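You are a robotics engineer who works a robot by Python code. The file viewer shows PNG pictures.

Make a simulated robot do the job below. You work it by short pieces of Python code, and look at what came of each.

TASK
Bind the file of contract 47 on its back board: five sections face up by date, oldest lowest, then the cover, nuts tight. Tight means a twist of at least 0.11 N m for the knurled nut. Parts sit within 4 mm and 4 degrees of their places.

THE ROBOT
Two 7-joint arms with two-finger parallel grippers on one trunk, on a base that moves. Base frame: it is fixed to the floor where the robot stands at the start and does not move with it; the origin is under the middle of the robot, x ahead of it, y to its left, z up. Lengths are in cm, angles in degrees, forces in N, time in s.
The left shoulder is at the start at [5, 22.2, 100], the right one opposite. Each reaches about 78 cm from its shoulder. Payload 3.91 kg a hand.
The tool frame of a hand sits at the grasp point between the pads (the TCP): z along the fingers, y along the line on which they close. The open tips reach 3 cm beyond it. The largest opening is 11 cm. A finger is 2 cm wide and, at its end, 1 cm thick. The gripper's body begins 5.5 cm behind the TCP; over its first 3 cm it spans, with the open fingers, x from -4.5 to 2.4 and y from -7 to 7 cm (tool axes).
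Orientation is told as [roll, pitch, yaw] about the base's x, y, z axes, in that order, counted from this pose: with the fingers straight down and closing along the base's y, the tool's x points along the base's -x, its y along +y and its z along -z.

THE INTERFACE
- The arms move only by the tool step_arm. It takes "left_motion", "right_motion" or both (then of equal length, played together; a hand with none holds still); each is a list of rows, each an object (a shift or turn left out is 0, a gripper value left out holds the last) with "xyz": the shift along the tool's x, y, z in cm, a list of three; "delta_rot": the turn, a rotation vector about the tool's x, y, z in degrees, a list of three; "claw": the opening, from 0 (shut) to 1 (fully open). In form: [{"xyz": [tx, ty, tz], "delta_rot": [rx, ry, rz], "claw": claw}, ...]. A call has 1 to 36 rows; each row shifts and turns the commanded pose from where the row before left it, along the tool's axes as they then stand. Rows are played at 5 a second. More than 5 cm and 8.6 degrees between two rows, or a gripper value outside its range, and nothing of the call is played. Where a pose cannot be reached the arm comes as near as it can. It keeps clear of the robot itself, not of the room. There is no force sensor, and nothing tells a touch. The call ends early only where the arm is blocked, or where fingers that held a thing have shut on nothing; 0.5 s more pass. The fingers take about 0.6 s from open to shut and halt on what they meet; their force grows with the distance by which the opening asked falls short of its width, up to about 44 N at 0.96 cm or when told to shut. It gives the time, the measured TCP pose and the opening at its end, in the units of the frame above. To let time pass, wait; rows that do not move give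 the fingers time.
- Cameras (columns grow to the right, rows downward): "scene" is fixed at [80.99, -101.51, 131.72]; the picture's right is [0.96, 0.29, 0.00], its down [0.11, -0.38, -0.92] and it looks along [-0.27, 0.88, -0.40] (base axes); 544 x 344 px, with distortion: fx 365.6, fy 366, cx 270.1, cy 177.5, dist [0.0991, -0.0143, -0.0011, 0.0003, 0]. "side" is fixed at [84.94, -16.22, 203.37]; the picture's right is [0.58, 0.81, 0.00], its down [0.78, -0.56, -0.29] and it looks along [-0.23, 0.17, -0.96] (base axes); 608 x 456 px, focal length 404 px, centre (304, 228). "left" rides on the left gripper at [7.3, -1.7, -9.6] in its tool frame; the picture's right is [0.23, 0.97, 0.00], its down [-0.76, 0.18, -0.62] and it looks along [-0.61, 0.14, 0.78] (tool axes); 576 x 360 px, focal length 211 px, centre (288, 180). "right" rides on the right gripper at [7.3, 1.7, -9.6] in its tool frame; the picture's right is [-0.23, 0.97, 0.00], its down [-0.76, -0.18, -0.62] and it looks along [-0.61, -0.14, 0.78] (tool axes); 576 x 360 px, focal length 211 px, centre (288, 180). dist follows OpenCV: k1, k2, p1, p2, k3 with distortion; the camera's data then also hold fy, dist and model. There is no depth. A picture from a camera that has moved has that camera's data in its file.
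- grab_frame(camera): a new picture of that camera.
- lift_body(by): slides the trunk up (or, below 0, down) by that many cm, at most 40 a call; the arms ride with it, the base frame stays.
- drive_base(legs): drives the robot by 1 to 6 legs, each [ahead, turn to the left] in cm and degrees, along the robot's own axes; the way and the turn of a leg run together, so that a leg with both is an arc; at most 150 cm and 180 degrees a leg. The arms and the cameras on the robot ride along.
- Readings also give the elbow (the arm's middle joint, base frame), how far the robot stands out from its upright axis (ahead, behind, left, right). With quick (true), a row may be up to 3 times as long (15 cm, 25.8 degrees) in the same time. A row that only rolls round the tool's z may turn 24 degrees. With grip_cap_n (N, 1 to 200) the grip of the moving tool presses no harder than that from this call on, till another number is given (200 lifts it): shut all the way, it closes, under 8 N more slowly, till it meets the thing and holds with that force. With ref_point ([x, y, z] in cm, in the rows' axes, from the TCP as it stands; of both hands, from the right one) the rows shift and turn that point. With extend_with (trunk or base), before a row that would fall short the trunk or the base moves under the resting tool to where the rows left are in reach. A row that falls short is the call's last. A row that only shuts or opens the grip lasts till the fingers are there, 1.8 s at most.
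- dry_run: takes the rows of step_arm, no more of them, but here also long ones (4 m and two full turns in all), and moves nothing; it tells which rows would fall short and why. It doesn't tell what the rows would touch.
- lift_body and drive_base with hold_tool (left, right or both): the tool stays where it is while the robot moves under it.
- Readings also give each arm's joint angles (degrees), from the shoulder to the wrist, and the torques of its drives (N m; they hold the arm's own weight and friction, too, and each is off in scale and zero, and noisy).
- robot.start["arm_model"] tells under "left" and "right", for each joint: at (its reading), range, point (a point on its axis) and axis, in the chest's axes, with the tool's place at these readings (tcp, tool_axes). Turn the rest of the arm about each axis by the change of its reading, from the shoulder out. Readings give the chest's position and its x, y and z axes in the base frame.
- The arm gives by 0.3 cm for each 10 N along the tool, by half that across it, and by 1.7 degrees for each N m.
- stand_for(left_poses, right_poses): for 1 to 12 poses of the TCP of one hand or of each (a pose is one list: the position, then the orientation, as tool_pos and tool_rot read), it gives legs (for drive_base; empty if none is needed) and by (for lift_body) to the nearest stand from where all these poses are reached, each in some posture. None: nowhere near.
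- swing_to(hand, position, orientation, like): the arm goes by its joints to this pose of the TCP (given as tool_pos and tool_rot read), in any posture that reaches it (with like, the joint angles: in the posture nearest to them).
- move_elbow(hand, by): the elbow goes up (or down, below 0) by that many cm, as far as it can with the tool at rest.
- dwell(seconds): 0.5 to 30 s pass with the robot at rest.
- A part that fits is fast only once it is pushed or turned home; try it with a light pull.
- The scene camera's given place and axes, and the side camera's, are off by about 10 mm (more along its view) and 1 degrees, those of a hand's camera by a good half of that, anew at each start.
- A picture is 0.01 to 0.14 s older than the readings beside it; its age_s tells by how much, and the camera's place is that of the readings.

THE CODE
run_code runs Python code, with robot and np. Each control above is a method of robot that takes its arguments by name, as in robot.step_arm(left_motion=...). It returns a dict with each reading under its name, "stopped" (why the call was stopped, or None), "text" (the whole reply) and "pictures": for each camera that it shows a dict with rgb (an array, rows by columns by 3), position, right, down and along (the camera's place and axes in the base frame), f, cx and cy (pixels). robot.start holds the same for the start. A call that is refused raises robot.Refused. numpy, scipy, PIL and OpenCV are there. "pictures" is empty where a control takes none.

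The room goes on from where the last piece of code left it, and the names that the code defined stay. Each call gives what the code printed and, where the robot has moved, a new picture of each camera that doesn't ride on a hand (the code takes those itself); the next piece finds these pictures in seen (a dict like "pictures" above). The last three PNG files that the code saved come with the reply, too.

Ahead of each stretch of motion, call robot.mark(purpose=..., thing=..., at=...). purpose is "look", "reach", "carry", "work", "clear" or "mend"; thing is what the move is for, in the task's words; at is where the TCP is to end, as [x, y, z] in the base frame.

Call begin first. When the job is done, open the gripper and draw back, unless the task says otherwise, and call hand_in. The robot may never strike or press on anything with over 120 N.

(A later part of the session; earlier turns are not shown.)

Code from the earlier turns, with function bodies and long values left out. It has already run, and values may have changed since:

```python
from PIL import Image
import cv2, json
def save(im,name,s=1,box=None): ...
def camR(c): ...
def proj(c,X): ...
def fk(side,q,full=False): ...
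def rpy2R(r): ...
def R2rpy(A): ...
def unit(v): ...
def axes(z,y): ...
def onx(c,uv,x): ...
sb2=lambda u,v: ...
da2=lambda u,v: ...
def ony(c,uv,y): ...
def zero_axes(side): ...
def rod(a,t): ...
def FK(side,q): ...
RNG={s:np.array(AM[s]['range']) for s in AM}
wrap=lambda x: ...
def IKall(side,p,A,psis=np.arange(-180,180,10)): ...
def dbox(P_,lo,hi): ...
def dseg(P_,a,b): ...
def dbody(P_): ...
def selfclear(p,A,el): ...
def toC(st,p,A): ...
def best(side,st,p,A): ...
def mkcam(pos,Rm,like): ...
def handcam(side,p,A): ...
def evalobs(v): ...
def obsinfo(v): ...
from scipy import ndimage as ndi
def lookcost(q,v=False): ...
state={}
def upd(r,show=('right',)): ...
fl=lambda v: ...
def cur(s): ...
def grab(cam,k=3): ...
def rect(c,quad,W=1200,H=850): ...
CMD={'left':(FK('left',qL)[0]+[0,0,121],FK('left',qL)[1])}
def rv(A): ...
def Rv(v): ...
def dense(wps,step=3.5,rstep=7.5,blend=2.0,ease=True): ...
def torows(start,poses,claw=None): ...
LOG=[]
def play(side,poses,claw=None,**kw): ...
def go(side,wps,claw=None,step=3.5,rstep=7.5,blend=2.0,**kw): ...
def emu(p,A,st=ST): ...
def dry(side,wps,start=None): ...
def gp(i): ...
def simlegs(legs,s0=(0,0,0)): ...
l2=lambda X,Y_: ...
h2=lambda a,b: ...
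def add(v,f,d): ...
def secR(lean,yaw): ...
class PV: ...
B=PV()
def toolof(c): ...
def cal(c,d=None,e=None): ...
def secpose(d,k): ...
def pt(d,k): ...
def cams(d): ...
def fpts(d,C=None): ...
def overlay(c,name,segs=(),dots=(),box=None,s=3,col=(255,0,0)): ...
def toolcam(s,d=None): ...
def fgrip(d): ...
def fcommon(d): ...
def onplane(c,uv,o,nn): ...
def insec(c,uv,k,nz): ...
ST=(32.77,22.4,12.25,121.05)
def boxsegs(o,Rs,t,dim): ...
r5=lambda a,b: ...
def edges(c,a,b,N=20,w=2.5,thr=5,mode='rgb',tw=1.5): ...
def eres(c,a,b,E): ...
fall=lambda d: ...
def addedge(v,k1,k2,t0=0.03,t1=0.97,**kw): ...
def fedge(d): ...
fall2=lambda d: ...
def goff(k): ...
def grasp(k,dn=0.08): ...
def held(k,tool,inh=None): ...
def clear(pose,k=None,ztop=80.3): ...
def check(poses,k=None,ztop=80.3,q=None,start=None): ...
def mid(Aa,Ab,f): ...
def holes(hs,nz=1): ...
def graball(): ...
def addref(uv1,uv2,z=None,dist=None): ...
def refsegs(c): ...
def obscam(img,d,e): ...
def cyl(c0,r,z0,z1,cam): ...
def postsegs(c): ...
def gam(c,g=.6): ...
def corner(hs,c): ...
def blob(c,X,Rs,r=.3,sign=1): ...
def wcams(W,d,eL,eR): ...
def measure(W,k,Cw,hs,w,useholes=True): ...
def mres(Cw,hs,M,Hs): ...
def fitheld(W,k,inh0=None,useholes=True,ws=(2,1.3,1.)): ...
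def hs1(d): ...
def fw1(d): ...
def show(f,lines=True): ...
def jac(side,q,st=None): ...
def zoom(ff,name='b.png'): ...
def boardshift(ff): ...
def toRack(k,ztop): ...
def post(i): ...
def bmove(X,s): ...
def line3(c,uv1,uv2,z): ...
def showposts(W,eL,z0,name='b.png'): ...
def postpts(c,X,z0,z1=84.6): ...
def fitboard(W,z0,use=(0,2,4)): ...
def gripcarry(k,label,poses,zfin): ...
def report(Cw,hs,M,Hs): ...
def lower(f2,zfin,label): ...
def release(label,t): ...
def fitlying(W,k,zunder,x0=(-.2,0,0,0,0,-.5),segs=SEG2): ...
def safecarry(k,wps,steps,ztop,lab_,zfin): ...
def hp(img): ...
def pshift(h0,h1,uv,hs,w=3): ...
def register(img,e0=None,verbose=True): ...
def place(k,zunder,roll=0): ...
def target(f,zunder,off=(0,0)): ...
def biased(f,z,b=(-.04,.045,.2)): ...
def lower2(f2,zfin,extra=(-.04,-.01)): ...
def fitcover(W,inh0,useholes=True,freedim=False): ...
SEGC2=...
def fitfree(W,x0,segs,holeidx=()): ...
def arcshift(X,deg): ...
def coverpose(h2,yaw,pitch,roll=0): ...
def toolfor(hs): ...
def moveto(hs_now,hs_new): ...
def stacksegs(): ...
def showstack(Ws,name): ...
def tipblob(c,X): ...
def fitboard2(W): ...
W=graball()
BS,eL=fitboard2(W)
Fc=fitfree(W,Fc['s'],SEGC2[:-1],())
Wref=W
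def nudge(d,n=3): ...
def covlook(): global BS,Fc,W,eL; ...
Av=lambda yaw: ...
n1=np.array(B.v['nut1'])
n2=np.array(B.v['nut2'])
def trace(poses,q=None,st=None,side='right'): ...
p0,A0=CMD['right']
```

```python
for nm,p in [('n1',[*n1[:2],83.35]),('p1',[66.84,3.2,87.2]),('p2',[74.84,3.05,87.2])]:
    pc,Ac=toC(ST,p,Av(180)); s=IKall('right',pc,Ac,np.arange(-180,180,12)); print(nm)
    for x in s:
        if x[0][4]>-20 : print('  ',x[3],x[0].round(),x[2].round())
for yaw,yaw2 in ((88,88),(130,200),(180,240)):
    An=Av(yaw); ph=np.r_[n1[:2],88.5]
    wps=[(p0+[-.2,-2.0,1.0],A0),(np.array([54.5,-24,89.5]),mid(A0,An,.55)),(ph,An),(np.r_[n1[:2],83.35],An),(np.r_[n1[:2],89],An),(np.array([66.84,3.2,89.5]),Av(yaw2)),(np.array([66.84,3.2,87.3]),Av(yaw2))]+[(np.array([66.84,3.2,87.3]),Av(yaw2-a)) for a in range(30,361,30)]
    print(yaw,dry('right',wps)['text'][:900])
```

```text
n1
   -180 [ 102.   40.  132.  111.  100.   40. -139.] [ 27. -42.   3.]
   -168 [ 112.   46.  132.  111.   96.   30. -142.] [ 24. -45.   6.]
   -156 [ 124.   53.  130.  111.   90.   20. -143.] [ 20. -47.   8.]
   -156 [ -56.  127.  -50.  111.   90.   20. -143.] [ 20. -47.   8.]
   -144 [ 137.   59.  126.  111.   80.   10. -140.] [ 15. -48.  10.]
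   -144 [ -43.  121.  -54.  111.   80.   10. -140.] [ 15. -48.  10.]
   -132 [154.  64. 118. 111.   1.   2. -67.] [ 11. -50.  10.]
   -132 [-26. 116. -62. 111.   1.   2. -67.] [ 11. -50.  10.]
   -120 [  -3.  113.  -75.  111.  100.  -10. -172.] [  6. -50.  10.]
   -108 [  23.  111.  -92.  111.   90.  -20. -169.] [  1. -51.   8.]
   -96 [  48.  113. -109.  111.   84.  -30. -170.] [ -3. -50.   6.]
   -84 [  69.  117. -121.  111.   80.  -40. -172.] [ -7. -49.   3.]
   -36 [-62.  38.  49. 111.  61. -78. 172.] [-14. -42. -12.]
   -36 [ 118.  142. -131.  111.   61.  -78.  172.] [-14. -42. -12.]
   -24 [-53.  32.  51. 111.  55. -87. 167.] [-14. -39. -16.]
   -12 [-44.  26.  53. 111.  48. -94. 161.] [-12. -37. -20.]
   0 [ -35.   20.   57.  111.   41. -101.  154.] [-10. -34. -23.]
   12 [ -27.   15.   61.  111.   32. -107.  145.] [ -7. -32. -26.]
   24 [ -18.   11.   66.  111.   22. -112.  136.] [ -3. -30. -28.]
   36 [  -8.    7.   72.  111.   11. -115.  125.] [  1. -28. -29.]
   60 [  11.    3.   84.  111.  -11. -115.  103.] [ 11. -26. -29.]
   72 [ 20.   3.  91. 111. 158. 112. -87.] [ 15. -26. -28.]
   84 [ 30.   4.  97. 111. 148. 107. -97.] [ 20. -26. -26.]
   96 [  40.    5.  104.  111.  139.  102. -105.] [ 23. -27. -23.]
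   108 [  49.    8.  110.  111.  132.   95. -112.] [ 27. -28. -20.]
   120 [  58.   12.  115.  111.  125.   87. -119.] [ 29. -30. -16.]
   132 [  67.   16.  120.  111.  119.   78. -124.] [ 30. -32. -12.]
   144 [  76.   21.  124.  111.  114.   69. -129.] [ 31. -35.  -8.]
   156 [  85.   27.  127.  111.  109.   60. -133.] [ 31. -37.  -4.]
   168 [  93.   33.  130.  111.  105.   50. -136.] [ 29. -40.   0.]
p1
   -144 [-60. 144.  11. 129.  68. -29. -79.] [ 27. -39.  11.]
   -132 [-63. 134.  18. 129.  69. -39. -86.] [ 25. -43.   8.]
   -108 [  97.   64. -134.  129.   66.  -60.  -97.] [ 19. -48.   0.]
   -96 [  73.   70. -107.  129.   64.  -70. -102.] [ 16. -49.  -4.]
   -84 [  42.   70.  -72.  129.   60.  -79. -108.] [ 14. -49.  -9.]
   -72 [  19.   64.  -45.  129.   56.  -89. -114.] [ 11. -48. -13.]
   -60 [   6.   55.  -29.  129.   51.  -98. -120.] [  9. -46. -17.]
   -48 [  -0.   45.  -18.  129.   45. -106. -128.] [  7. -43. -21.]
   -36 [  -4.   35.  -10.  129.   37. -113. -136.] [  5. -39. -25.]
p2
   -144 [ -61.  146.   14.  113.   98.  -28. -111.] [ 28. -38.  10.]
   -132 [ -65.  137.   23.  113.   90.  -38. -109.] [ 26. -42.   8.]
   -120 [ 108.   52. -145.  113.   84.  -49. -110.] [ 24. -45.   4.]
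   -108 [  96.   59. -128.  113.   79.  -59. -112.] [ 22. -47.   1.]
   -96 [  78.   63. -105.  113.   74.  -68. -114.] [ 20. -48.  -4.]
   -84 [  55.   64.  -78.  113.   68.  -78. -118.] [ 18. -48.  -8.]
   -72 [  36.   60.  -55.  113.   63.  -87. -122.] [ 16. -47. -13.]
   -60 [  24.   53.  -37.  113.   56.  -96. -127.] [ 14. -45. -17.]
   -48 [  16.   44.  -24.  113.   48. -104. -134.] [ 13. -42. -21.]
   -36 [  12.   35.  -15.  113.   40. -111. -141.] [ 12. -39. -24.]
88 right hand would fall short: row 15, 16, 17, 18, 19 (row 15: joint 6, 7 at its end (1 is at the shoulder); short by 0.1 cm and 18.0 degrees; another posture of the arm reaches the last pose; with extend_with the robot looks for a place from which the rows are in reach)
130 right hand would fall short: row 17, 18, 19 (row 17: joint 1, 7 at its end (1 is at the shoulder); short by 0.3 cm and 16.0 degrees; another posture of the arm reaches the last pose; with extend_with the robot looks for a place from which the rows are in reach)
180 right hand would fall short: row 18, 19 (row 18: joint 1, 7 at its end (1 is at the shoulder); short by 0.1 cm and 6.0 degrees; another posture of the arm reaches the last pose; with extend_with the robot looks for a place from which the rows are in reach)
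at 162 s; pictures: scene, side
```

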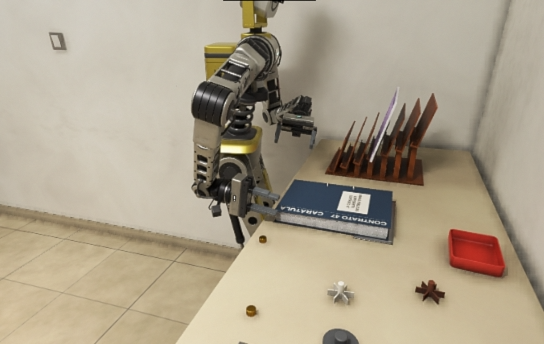

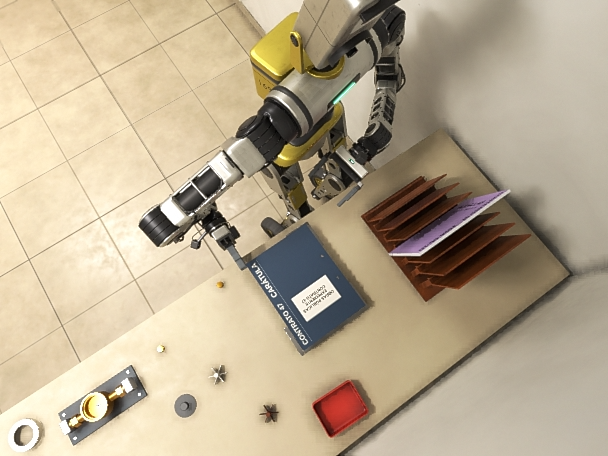

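```python
An=Av(90); ph=np.r_[n1[:2]+[.05,.12],86.8]
wps=[(p0+[-.2,-2.2,0.8],A0),(np.array([54.5,-24.5,88.3]),mid(A0,An,.55)),(ph,An)]
poses=dense([CMD['right']]+wps,3.5,8,2)
print([ {k:round(float(v),1) for k,v in clear(ps,None,83.95).items() if k in('table','stack')} for ps in poses])
test=poses+[(np.r_[n1[:2],83.35],An),(np.r_[n1[:2],89],An),(np.array([66.84,3.2,90]),Av(225)),(np.array([66.84,3.2,87.3]),Av(225))]+[(np.array([66.84,3.2,87.3]),Av(225-a)) for a in range(30,391,30)]
print(len(poses),dry('right',test)['text'][:500])
robot.mark(purpose='reach',thing='knurled nut (near one)',at=fl(np.r_[n1[:2],83.35]))
play('right',poses,claw=0.42)
W=graball(); c=cal(W['right']); sg=cyl(n1,1.0,80.05,81.35,c)
uv=proj(c,n1); bx=(int(uv[0])-60,int(uv[1])-40,int(uv[0])+60,int(uv[1])+40)
save(np.vstack([overlay(c,None,s_,box=bx,s=9) for s_ in([],sg)]),'a.png')
```

```text
[{'table': 4.5, 'stack': 1.0}, {'table': 5.1, 'stack': 2.0}, {'table': 5.2, 'stack': 3.0}, {'table': 5.1, 'stack': 3.6}, {'table': 5.0, 'stack': 4.3}, {'table': 5.0, 'stack': 5.1}, {'table': 5.0, 'stack': 5.8}, {'table': 4.8, 'stack': 6.4}, {'table': 4.5, 'stack': 6.8}, {'table': 4.2, 'stack': 7.3}, {'table': 4.0, 'stack': 7.7}, {'table': 3.8, 'stack': 8.1}, {'table': 3.8, 'stack': 8.2}]
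13 right hand would fall short: row 28, 29, 30 (row 28: joint 1, 7 at its end (1 is at the shoulder); short by 0.1 cm and 22.0 degrees; another posture of the arm reaches the last pose; with extend_with the robot looks for a place from which the rows are in reach)
t 165.1 right [55.15, -26.72, 86.92] [0.2, 0.0, 90.3] open 4.64 q [-47.7, 131.1, -56.9, 114.9, 80.9, 20.1, -46.0] el [61.17, -18.17, 132.79]
  read-cmd [-0.07 -0.05  0.12] [-0.   0.2  0.3] chest [32.84, 22.49, 121.11] tq [4.21, 7.3, -1.91, -0.96, -0.01, 0.06, 0.06]
at 165 s; pictures: scene, side, a.png
```

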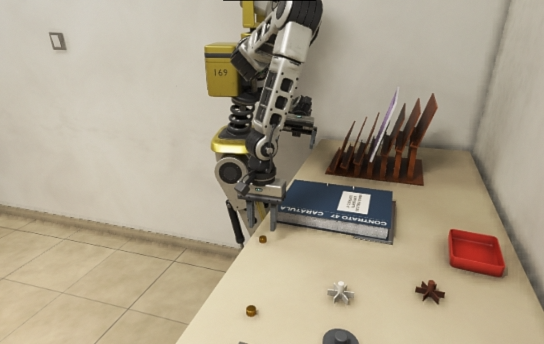

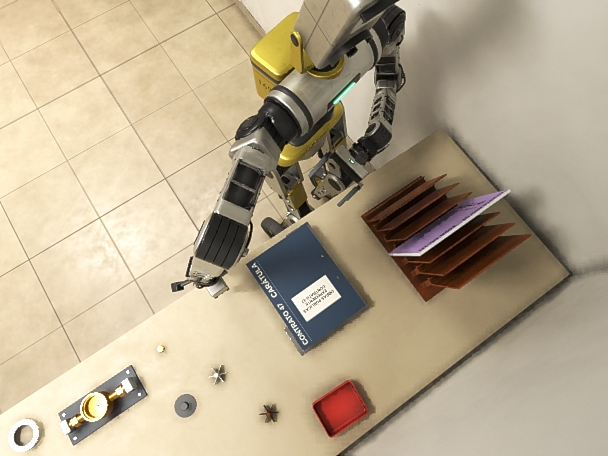

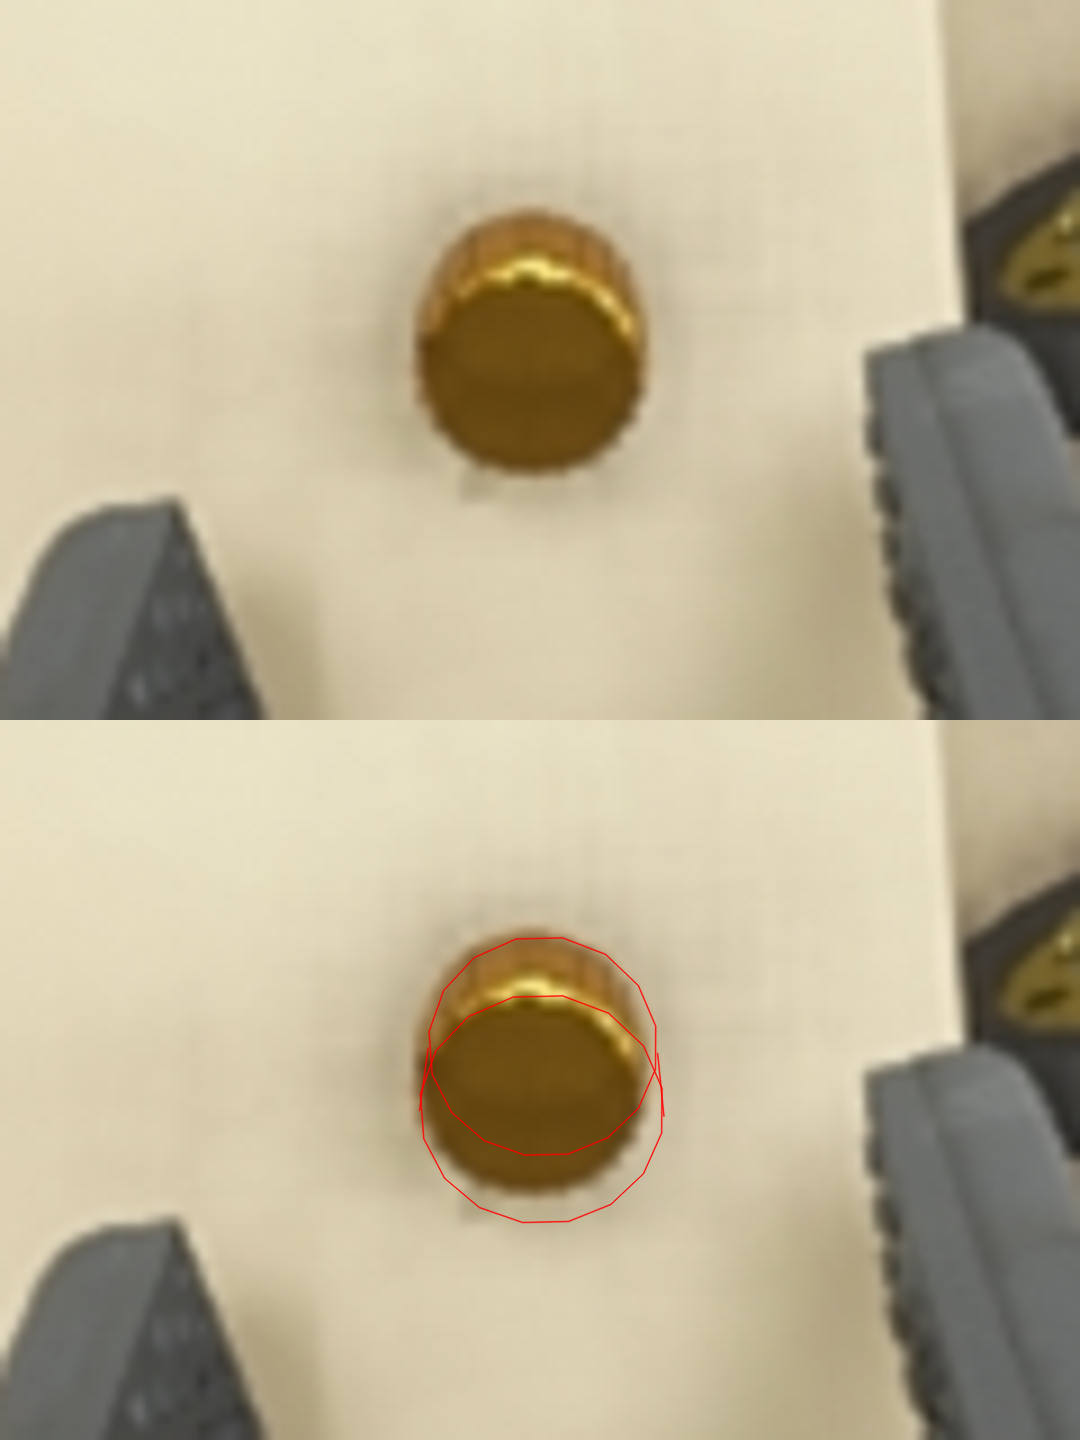

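```python
from scipy.optimize import least_squares
def nutoutline(c,X,thr=None,R=26):
    uv=proj(c,X); im=c['rgb'].astype(float); g=im[...,2]  # blue channel: brass is dark in it
    out=[]
    for a in np.radians(np.arange(0,360,6)):
        rr=np.arange(4,R,.1); u=uv[0]+rr*np.cos(a); v=uv[1]+rr*np.sin(a)
        s=ndi.map_coordinates(g,[v-.5,u-.5],order=3); d=np.gradient(ndi.gaussian_filter1d(s,4)); i=np.argmax(d); out.append((u[i],v[i],d[i]))
    return np.array(out)
def nuthull(c,o,r,h,ch=.12,Rn=np.eye(3)):
    a=np.radians(np.arange(0,360,3)); ring=lambda r_,z:o+np.c_[r_*np.cos(a),r_*np.sin(a),0*a+z]@Rn.T
    P=proj(c,np.vstack([ring(r,0),ring(r,h-ch),ring(r-ch,h)]))
    from scipy.spatial import ConvexHull
    return ConvexHull(P).equations
def hulld(eq,P): return (P@eq[:,:2].T+eq[:,2]).max(1)
O=nutoutline(c,n1)
f=lambda x:hulld(nuthull(c,np.r_[x[:2],80.05],x[2],x[3]),O[:,:2])
r=least_squares(f,[*n1[:2],1,1.2],loss='soft_l1',f_scale=.2,diff_step=1e-5); print(r.x,r.fun.std())
pt,At=toolof(c); print(pt,'nut base in tool',At.T@(np.r_[r.x[:2],80.05]-pt),CMD['right'][0])
cs=cal(W['scene']); O2=nutoutline(cs,n1,R=9)
cl=obscam(W['left'],B.v,register(W['left'],verbose=False))
sg=lambda c_:cyl(np.r_[r.x[:2],80],r.x[2],80.05,80.05+r.x[3],c_)
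def crop(c_,X,sg_,h=20,s=14):
    uv=proj(c_,X); return overlay(c_,None,sg_,box=(int(uv[0])-h,int(uv[1])-h,int(uv[0])+h,int(uv[1])+h),s=s)
save(np.vstack([np.hstack([crop(c_,n1,[]) for c_ in(cs,cl)]),np.hstack([crop(c_,n1,sg(c_)) for c_ in(cs,cl)])]),'a.png')
# finger tip corners by the model
op=state['right_opening']/2
dots=[pt+At@[sx,sy*op,3] for sx in(-1,1) for sy in(-1,1)]
overlay(c,'b.png',[(pt+At@[sx,sy*op,3],pt+At@[sx,sy*op,-2]) for sx in(-1,1) for sy in(-1,1)]+[(pt+At@[-1,sy*op,3],pt+At@[1,sy*op,3]) for sy in(-1,1)],dots,box=(210,90,370,220),s=7);
```

```text
[ 55.37 -26.47   1.02   0.12] 1.680546463650467
[ 55.15 -26.76  86.79] nut base in tool [-0.3  -0.25  6.74] [ 55.22 -26.67  86.8 ]
at 165 s; pictures: a.png, b.png
```

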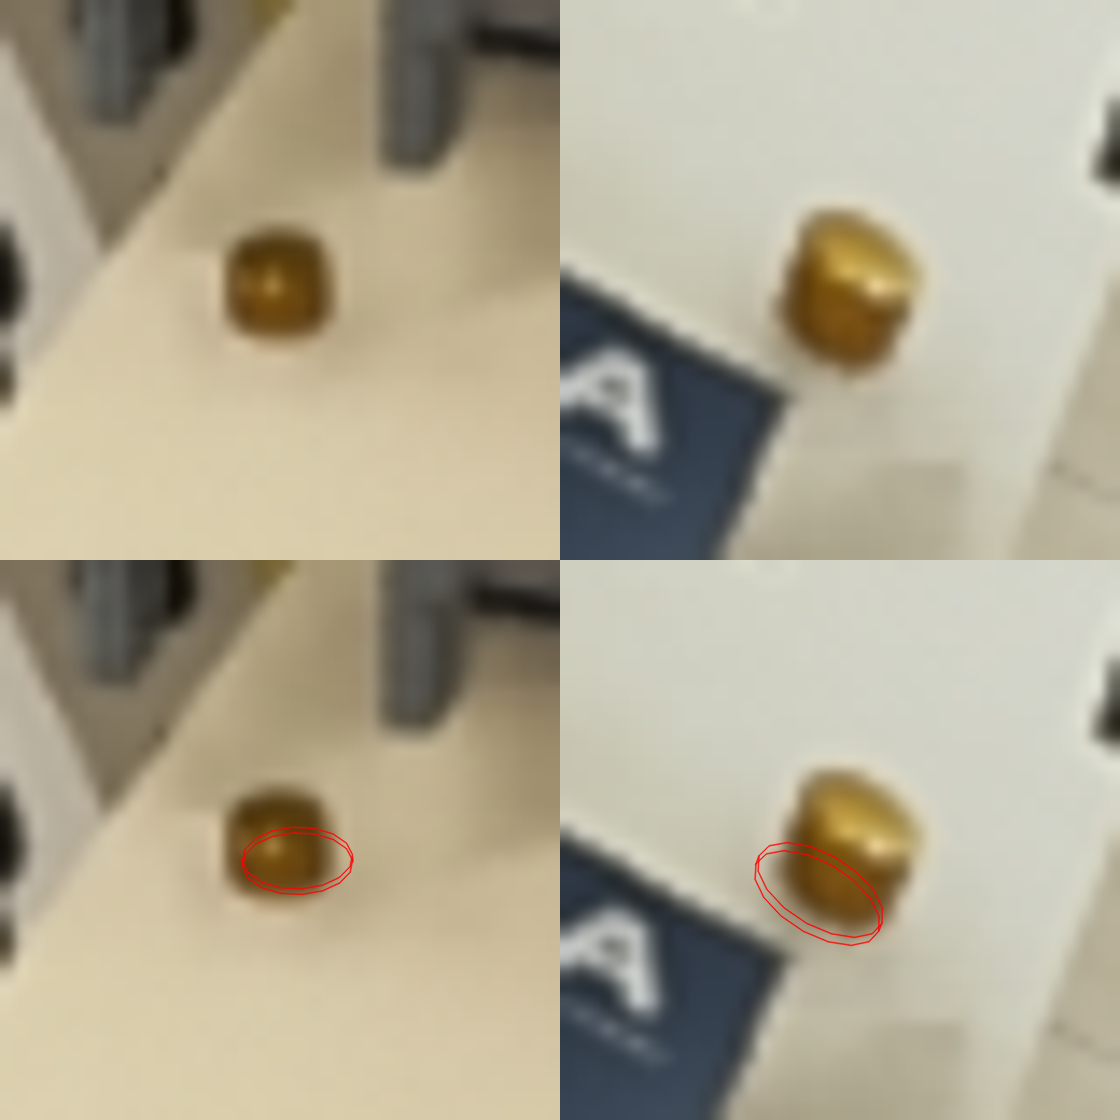

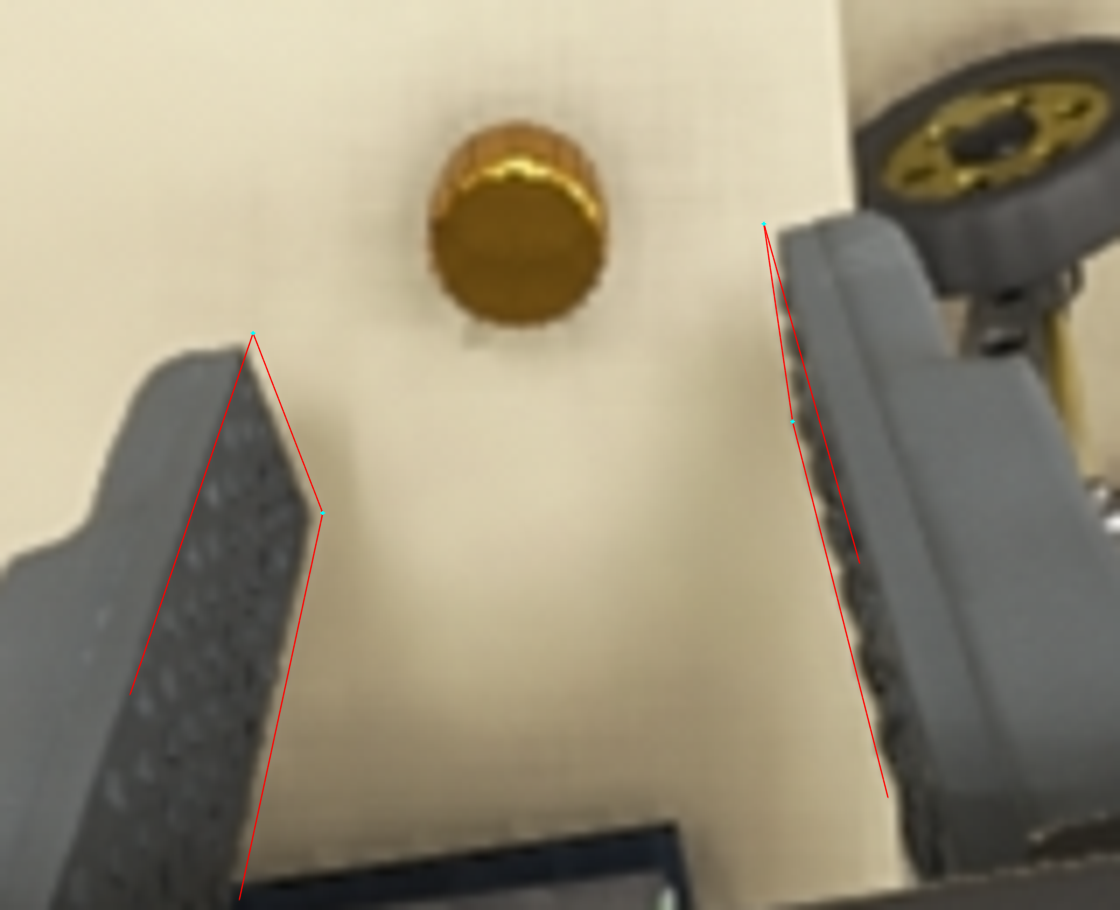

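```python
def nutoutline(c,X,R=22,r0=1):
    uv=proj(c,X); im=c['rgb'].astype(float); g=im[...,2]; out=[]
    for a in np.radians(np.arange(0,360,6)):
        rr=np.arange(r0,R,.05); u=uv[0]+rr*np.cos(a); v=uv[1]+rr*np.sin(a)
        s=ndi.map_coordinates(g,[v-.5,u-.5],order=3); d=np.gradient(ndi.gaussian_filter1d(s,6))
        pk=[i for i in range(1,len(d)-1) if d[i]>d[i-1] and d[i]>=d[i+1] and d[i]>.5*d.max()]
        if pk: i=pk[-1]; out.append((u[i],v[i],d[i]))
    return np.array(out)
def fitnut(cs_,X,ws,fix=None):
    Os=[nutoutline(c_,X,R=1.7*c_['f']/((X-c_['position'])@c_['along'])) for c_ in cs_]
    def f(x):
        if fix: x=np.r_[x[:2],fix]
        return np.concatenate([w*hulld(nuthull(c_,np.r_[X[:2]+x[:2],80.05],x[2],x[3]),O[:,:2]) for c_,O,w in zip(cs_,Os,ws)])
    r=least_squares(f,[0.01,0.01]+([] if fix else [1,1.3]),loss='soft_l1',f_scale=.2); print(X[:2]+r.x[:2],r.x[2:],np.median(abs(r.fun))); return np.r_[X[:2]+r.x[:2],r.x[2:]]
xr=fitnut([c],n1,[1]); fitnut([cl],n1,[1]); fitnut([cs],n1,[1]); xa=fitnut([c,cl,cs],n1,[1,1,1])
for h in (1.0,1.2,1.4): x=fitnut([c],n1,[1],fix=[.97,h]); print('   in tool',At.T@(np.r_[x[:2],80.05]-pt))
sg=lambda c_:cyl(np.r_[xa[:2],80],xa[2],80.05,80.05+xa[3]-.1,c_)
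save(np.vstack([np.hstack([crop(c_,n1,[],s=10) for c_ in(c,cs,cl)]),np.hstack([crop(c_,n1,sg(c_),s=10) for c_ in(c,cs,cl)])]),'a.png')
```

```text
[ 55.24 -26.89] [0.95 1.14] 0.11952372889345497
[ 55.2  -26.93] [0.92 1.16] 0.10750582255605323
[ 55.1  -26.76] [0.96 1.14] 0.06223859425396938
[ 55.23 -26.91] [0.94 1.19] 0.19510960903519958
[ 55.25 -26.86] [] 0.19494440798291635
   in tool [ 0.09 -0.13  6.74]
[ 55.24 -26.92] [] 0.3801845283110836
   in tool [ 0.15 -0.12  6.74]
[ 55.22 -27.02] [] 0.5034778993526459
   in tool [ 0.25 -0.1   6.74]
at 165 s; pictures: a.png
```

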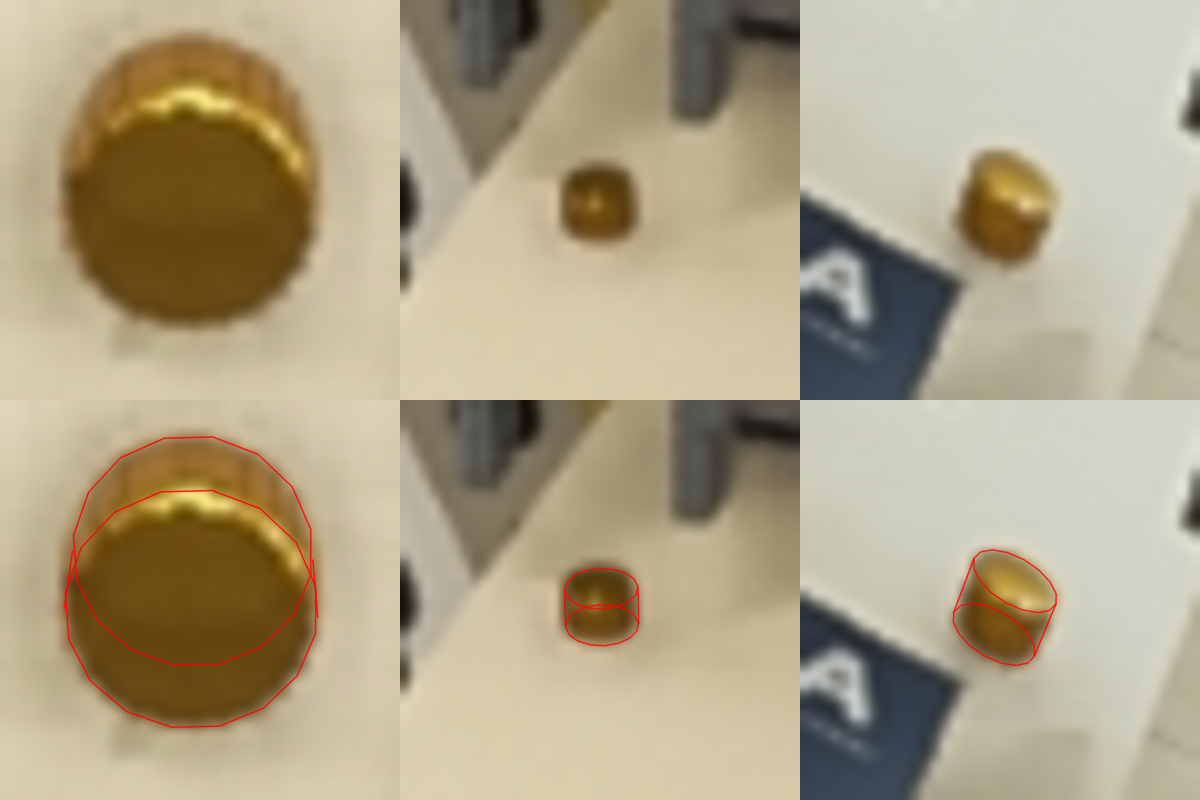

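```python
pg=np.array([55.31,-26.80,83.22])
go('right',[(pg,An)],claw=0.3,step=1.8,blend=1.5)
r=upd(robot.step_arm(right_motion=[{'claw':0.0}],grip_cap_n=16))
W=graball(); c=cal(W['right']); pt,At=toolof(c); print(pt,state['right_joint torques'])
cs=cal(W['scene']); cl=obscam(W['left'],B.v,register(W['left'],verbose=False))
n1=np.r_[xa[:2],80.65]
sgt=cyl(np.r_[(pt+At@[0,0,3])[:2],80],.95,80.05,81.15,c)
save(np.vstack([np.hstack([crop(c_,n1,[],h=30,s=7) for c_ in(c,cs,cl)]),np.hstack([crop(c,n1,sgt,h=30,s=7)]+[crop(c_,n1,sg(c_),h=30,s=7) for c_ in(cs,cl)])]),'a.png')
Wg1=W
print([robot.grab_frame(camera='scene').get('right_joint torques') for i in range(4)])
```

```text
t 166.3 right [55.35, -27.03, 83.51] [0.2, 0.0, 90.3] open 3.33 q [-49.1, 123.5, -51.0, 110.2, 82.9, 14.0, -49.9] el [59.82, -20.64, 130.08]
  read-cmd [ 0.04 -0.23  0.29] [-0.   0.2  0.3] chest [32.84, 22.49, 121.11] tq [4.61, 6.48, -1.47, -0.54, 0.14, -0.12, -0.02]
t 168.0 right [55.35, -27.05, 83.49] [-0.1, -0.1, 90.2] open 1.86 q [-48.4, 123.1, -51.4, 110.2, 83.4, 14.0, -50.8] el [59.64, -20.94, 130.13]
[ 55.37 -27.01  83.35] [4.16, 6.87, -1.32, -0.74, 0.01, 0.02, 0.05]
[None, None, None, None]
at 168 s; pictures: scene, side, a.png
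```

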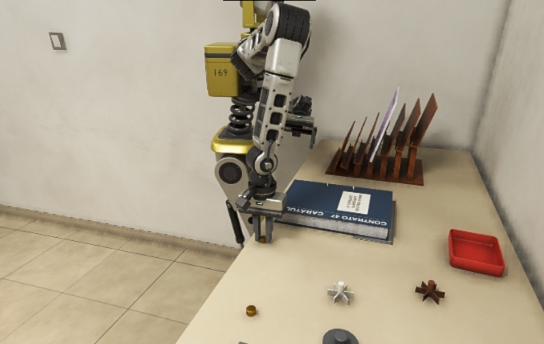

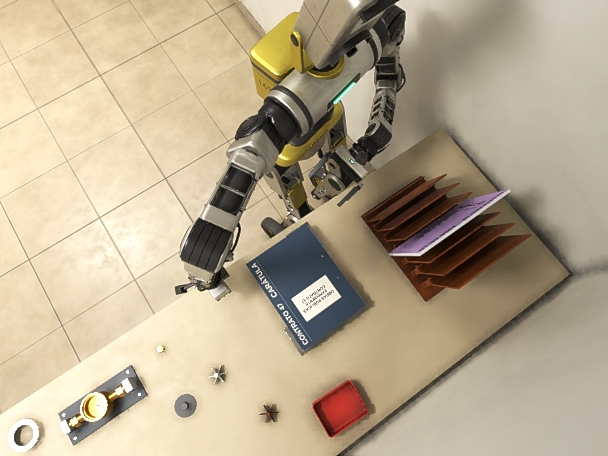

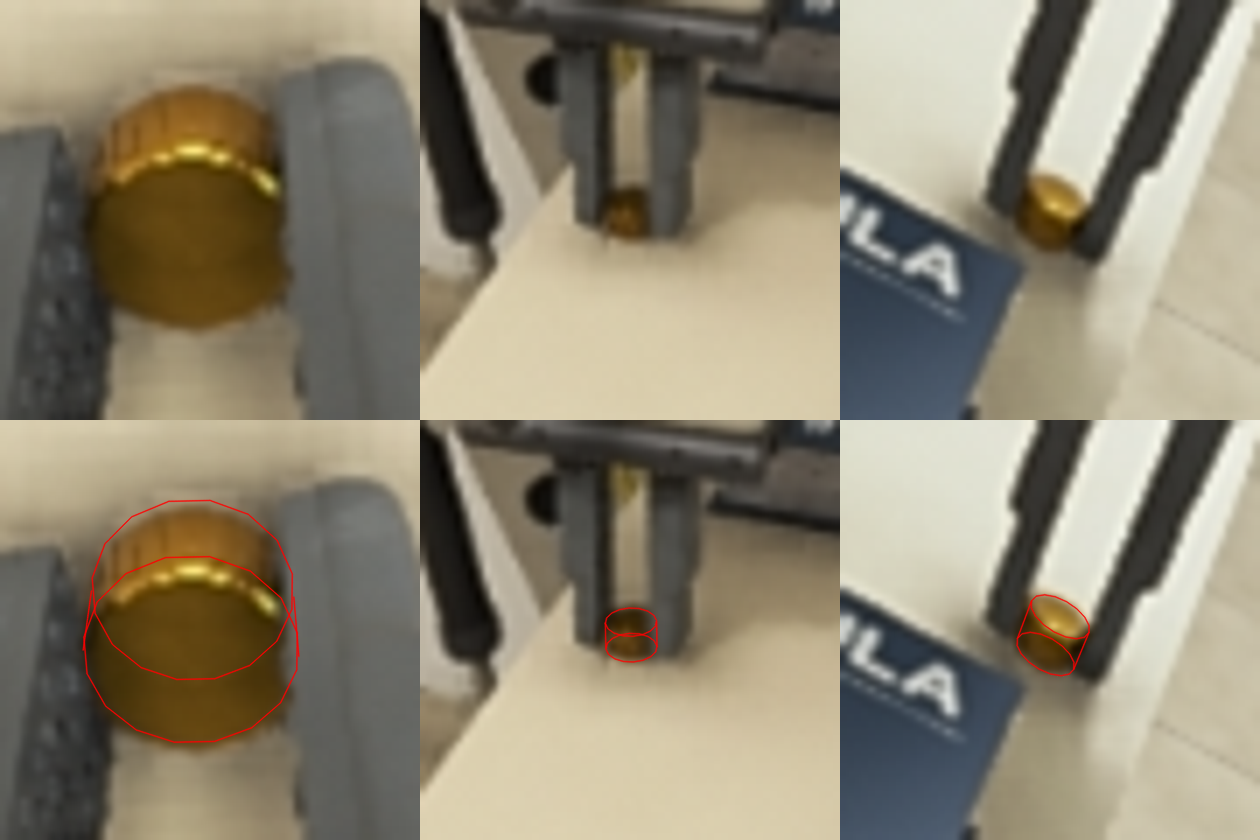

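```python
P1=post(1); print(P1)
def carry(yaw0,yaw1,pa,pb,zh=90.1,zl=89.0):
    w=[(np.r_[pa[:2],pa[2]+2.5],Av(yaw0)),(np.r_[pa[:2]+.12*(pb[:2]-pa[:2]),zl],Av(yaw0+.15*(yaw1-yaw0))),(np.r_[pa[:2]+.55*(pb[:2]-pa[:2]),zh+.8],Av(yaw0+.57*(yaw1-yaw0))),(np.r_[pb[:2],zh],Av(yaw1))]
    return dense([CMD['right']]+w,3.0,8.2,2)
for y1 in (225,240,250,260):
    poses=carry(90,y1,CMD['right'][0],P1)
    test=poses[1::2]+[poses[-1],(np.r_[P1[:2],87.3],Av(y1))]; n=len(test); test+=[(np.r_[P1[:2],87.3],Av(y1-a)) for a in range(30,391,30)]
    print(y1,len(poses),n,dry('right',test)['text'][:200])
poses=carry(90,245,CMD['right'][0],P1); check(poses,None,83.95); Q,E=trace(poses); print(np.c_[Q,E][::2].round())
print(robot.grab_frame(camera='scene').keys())
```

```text
[66.84  3.22 84.79]
225 20 12 right hand would fall short: row 23, 24, 25 (row 23: joint 1, 7 at its end (1 is at the shoulder); short by 0.1 cm and 21.0 degrees; another posture of the arm reaches the last pose; with extend_with 
240 22 13 right hand would fall short: row 24, 25, 26 (row 24: joint 1, 7 at its end (1 is at the shoulder); short by 0.1 cm and 6.0 degrees; another posture of the arm reaches the last pose; with extend_with t
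250 23 13 right hand would fall short: row 25, 26 (row 25: joint 1, 7 at its end (1 is at the shoulder); short by 0.1 cm and 26.0 degrees; another posture of the arm reaches the last pose; with extend_with the 
260 24 14 right hand would fall short: row 26, 27 (row 26: joint 1, 7 at its end (1 is at the shoulder); short by 0.3 cm and 16.0 degrees; another posture of the arm reaches the last pose; with extend_with the 
22 rows {'sec': (10.9, 21), 'rest': (10.3, 21), 'table': (0.5, 0), 'posts': (2.3, 21), 'stack': (2.6, 6), 'left': (6.3, 21), 'body': (16.6, 16)}
 qmin [ -52.  125.  -57.  112.   55.  -28. -150.] qmax [-23. 147.   8. 137.  84.  17. -50.] end [ -52.  146.    8.  132.   75.  -28. -150.] self 16.6
[[ -48.  125.  -53.  112.   84.   15.  -50.   17.  -48.   10.]
 [ -44.  131.  -56.  118.   82.   16.  -56.   19.  -46.   13.]
 [ -38.  135.  -56.  123.   83.   12.  -72.   18.  -44.   15.]
 [ -23.  131.  -55.  128.   76.   -4.  -83.   13.  -46.   16.]
 [ -23.  131.  -49.  132.   68.  -11.  -87.   13.  -46.   16.]
 [ -26.  132.  -40.  135.   65.  -15.  -94.   15.  -45.   17.]
 [ -31.  136.  -31.  137.   62.  -16. -100.   17.  -44.   17.]
 [ -38.  141.  -21.  137.   59.  -17. -104.   20.  -42.   17.]
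 [ -44.  147.  -12.  137.   58.  -16. -110.   24.  -39.   16.]
 [ -48.  147.   -2.  135.   68.  -21. -130.   25.  -38.   15.]
 [ -51.  147.    6.  133.   75.  -26. -146.   26.  -38.   14.]]
dict_keys(['stopped', 'text', 'taken', 'pictures'])
at 168 s; pictures: scene, side
```

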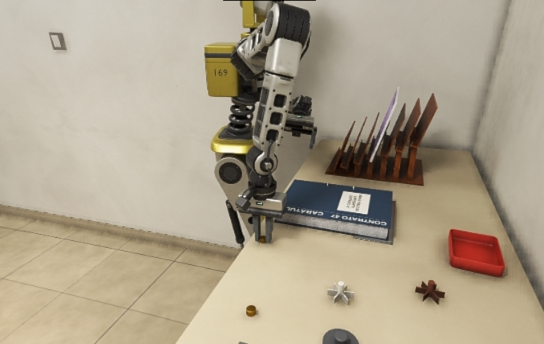

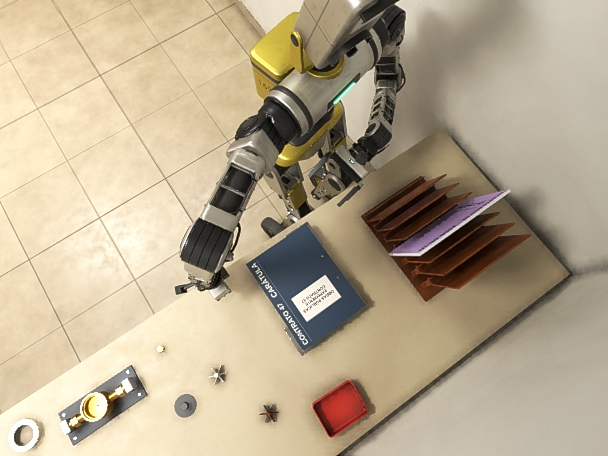

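```python
poses=carry(90,250,CMD['right'][0],P1+[0,.1,0],zh=90.0)
robot.mark(purpose='carry',thing='knurled nut to the near post',at=fl(np.r_[P1[:2],87.5]))
play('right',poses)
W=graball(); c=cal(W['right']); pt,At=toolof(c); print(pt,R2rpy(At),state["right joints allow a turn about the tool's z of"])
cs=cal(W['scene']); eL=register(W['left']); cl=obscam(W['left'],B.v,eL)
def nutsg(c_,pt,At,off=(-.05,0,3.3)):
    o=pt+At@np.array(off); return cyl(o,.95,o[2],o[2]+1.1,c_)
def postsg(c_,i): return cyl(post(i),.25,83.95,84.6,c_)+cyl(post(i),.18,84.79,84.79,c_)
def nutview(i,name='a.png',off=(-.05,0,3.3)):
    X=(post(i)+pt+At@[0,0,3])/2
    save(np.vstack([np.hstack([crop(c_,X,[],h=h,s=s) for c_,h,s in((c,30,7),(cs,15,14),(cl,30,7))]),np.hstack([crop(c_,X,nutsg(c_,pt,At,off)+postsg(c_,i),h=h,s=s) for c_,h,s in((c,30,7),(cs,15,14),(cl,30,7))])]),name)
nutview(1)
Image.fromarray(np.vstack([cv2.resize(W[k]['rgb'].astype(np.uint8),None,fx=2,fy=2,interpolation=cv2.INTER_CUBIC) for k in('left','right')])).save('b.png')
```

```text
t 173.1 right [66.78, 3.42, 90.16] [0.2, 0.1, -109.8] open 1.86 q [-54.6, 137.1, 14.1, 132.5, 74.7, -37.0, -158.5] el [65.46, -13.4, 132.32]
  read-cmd [-0.06  0.1   0.16] [ 0.03 -0.22  0.2 ] chest [32.84, 22.5, 121.07] tq [8.5, 2.24, 3.27, 0.11, -0.09, -0.02, 0.07]
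[66.78  3.33 90.02] [   0.16    0.12 -109.76] [330.0, -20.0]
reg [ 0.02  0.03 -0.02 -0.05 -0.07 -0.03] [0.89 0.91 0.71 0.99 0.92 0.94 0.95]
at 173 s; pictures: scene, side, a.png, b.png
```

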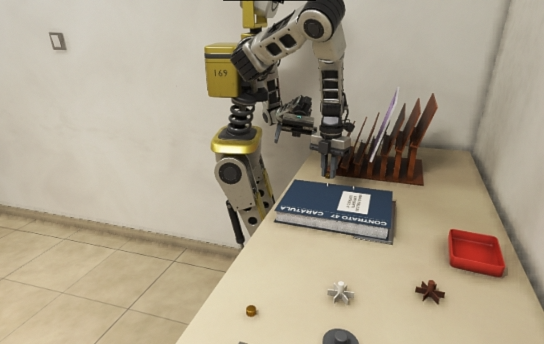

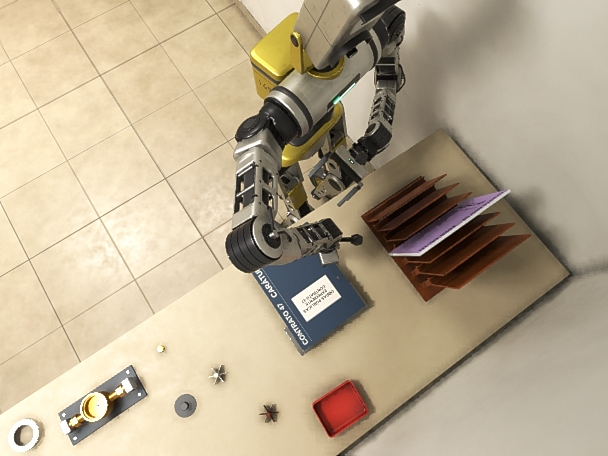

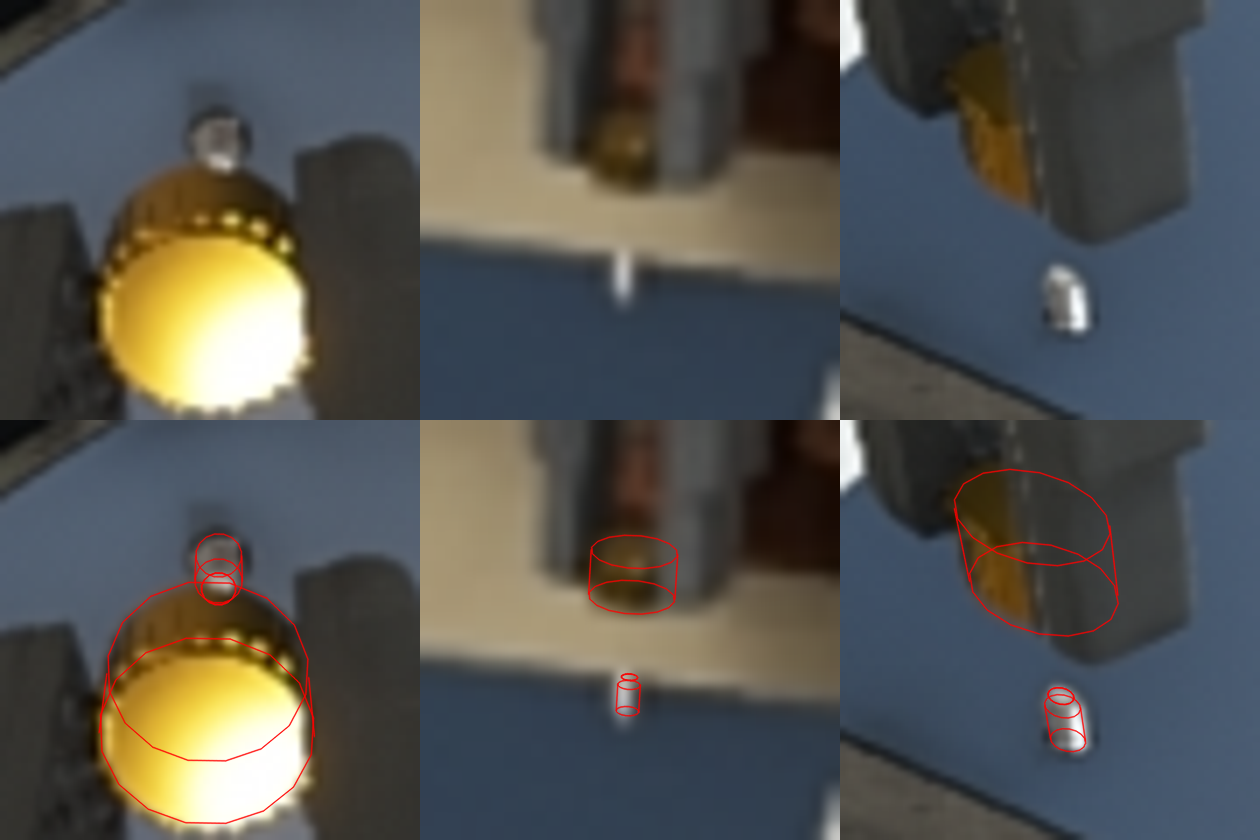

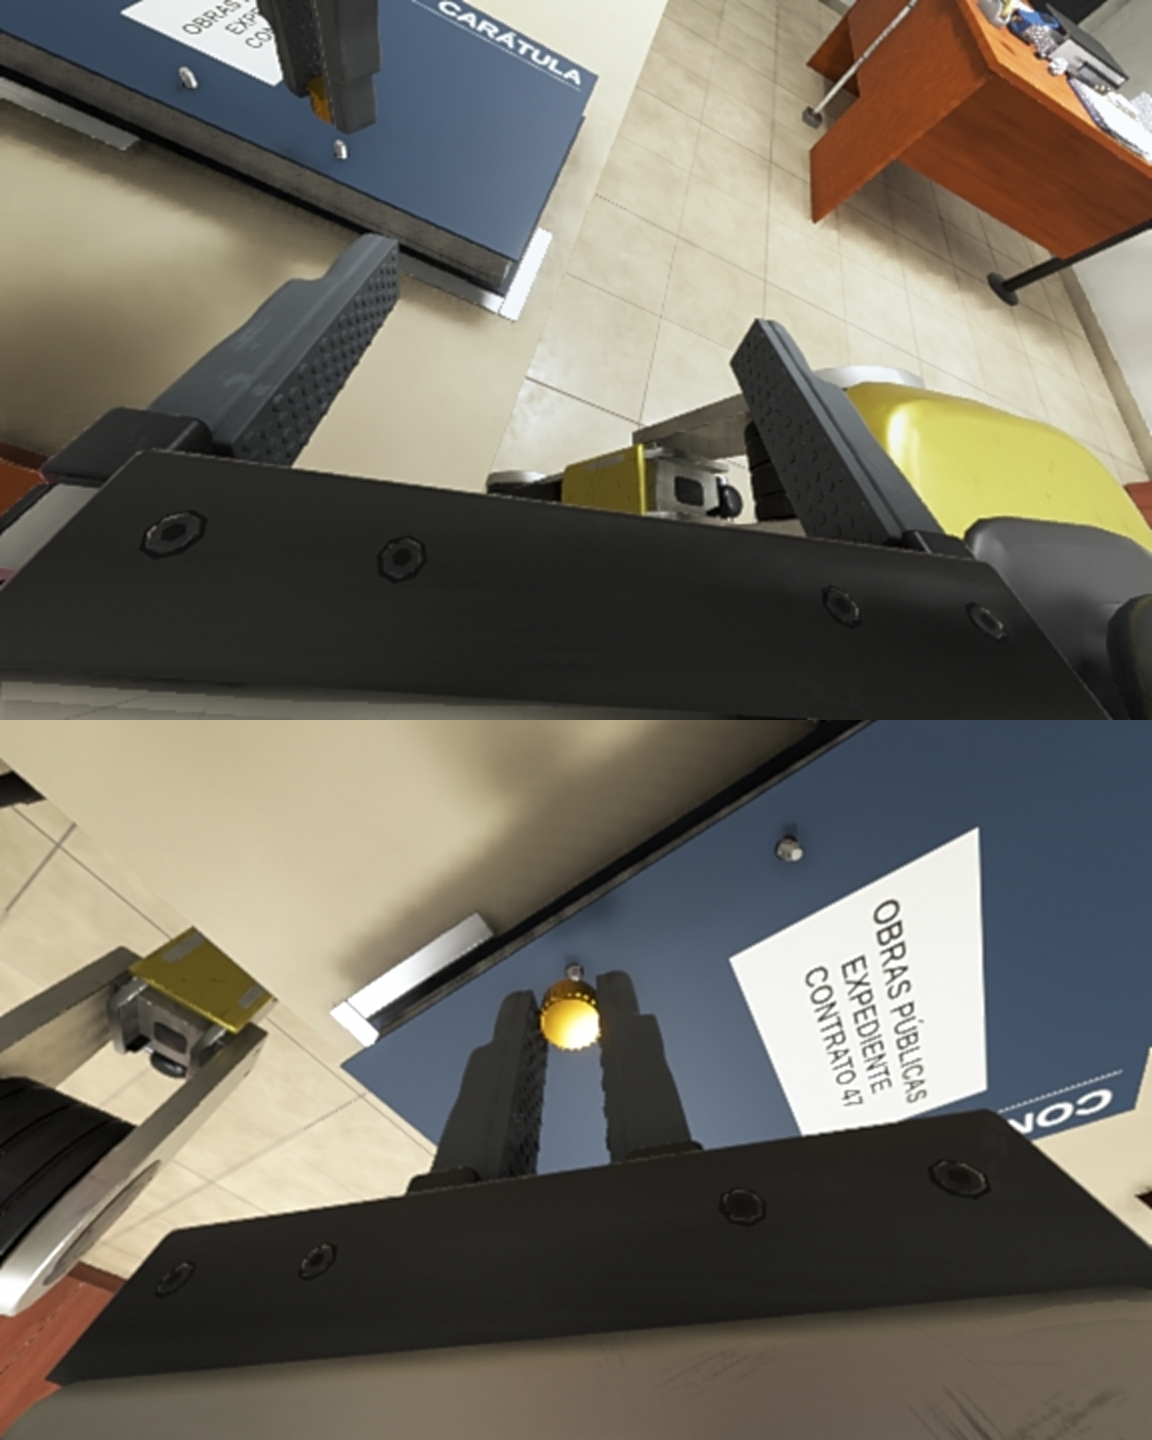

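```python
def look(i,name='a.png',off=(-.07,0,3.27)):
    global W,c,cs,cl,pt,At,eL
    W=graball(); c=cal(W['right']); pt,At=toolof(c); cs=cal(W['scene']); eL=register(W['left'],verbose=False); cl=obscam(W['left'],B.v,eL)
    print('tool',pt,R2rpy(At),'nut-post',pt+At@np.array(off)-post(i),'eL',eL); nutview(i,name,off)
Wh1=W
p,A=CMD['right']; go('right',[(p+[.06,-.05,-1.8],A)],step=.9,blend=1.5); look(1)
```

```text
t 174.2 right [66.75, 3.27, 88.22] [0.3, 0.1, -109.8] open 1.86 q [-59.3, 137.4, 15.0, 130.6, 70.2, -36.1, -155.3] el [66.12, -13.14, 130.99]
  read-cmd [-0.15  0.    0.02] [-0.01 -0.32  0.2 ] chest [32.84, 22.49, 121.07] tq [9.0, 2.02, 3.25, 0.59, -0.05, 0.04, 0.1]
tool [66.78  3.22 88.18] [   0.26    0.09 -109.81] nut-post [-0.07 -0.07  0.12] eL [ 0.01  0.01 -0.05 -0.07 -0.08 -0.03]
at 174 s; pictures: scene, side, a.png
```

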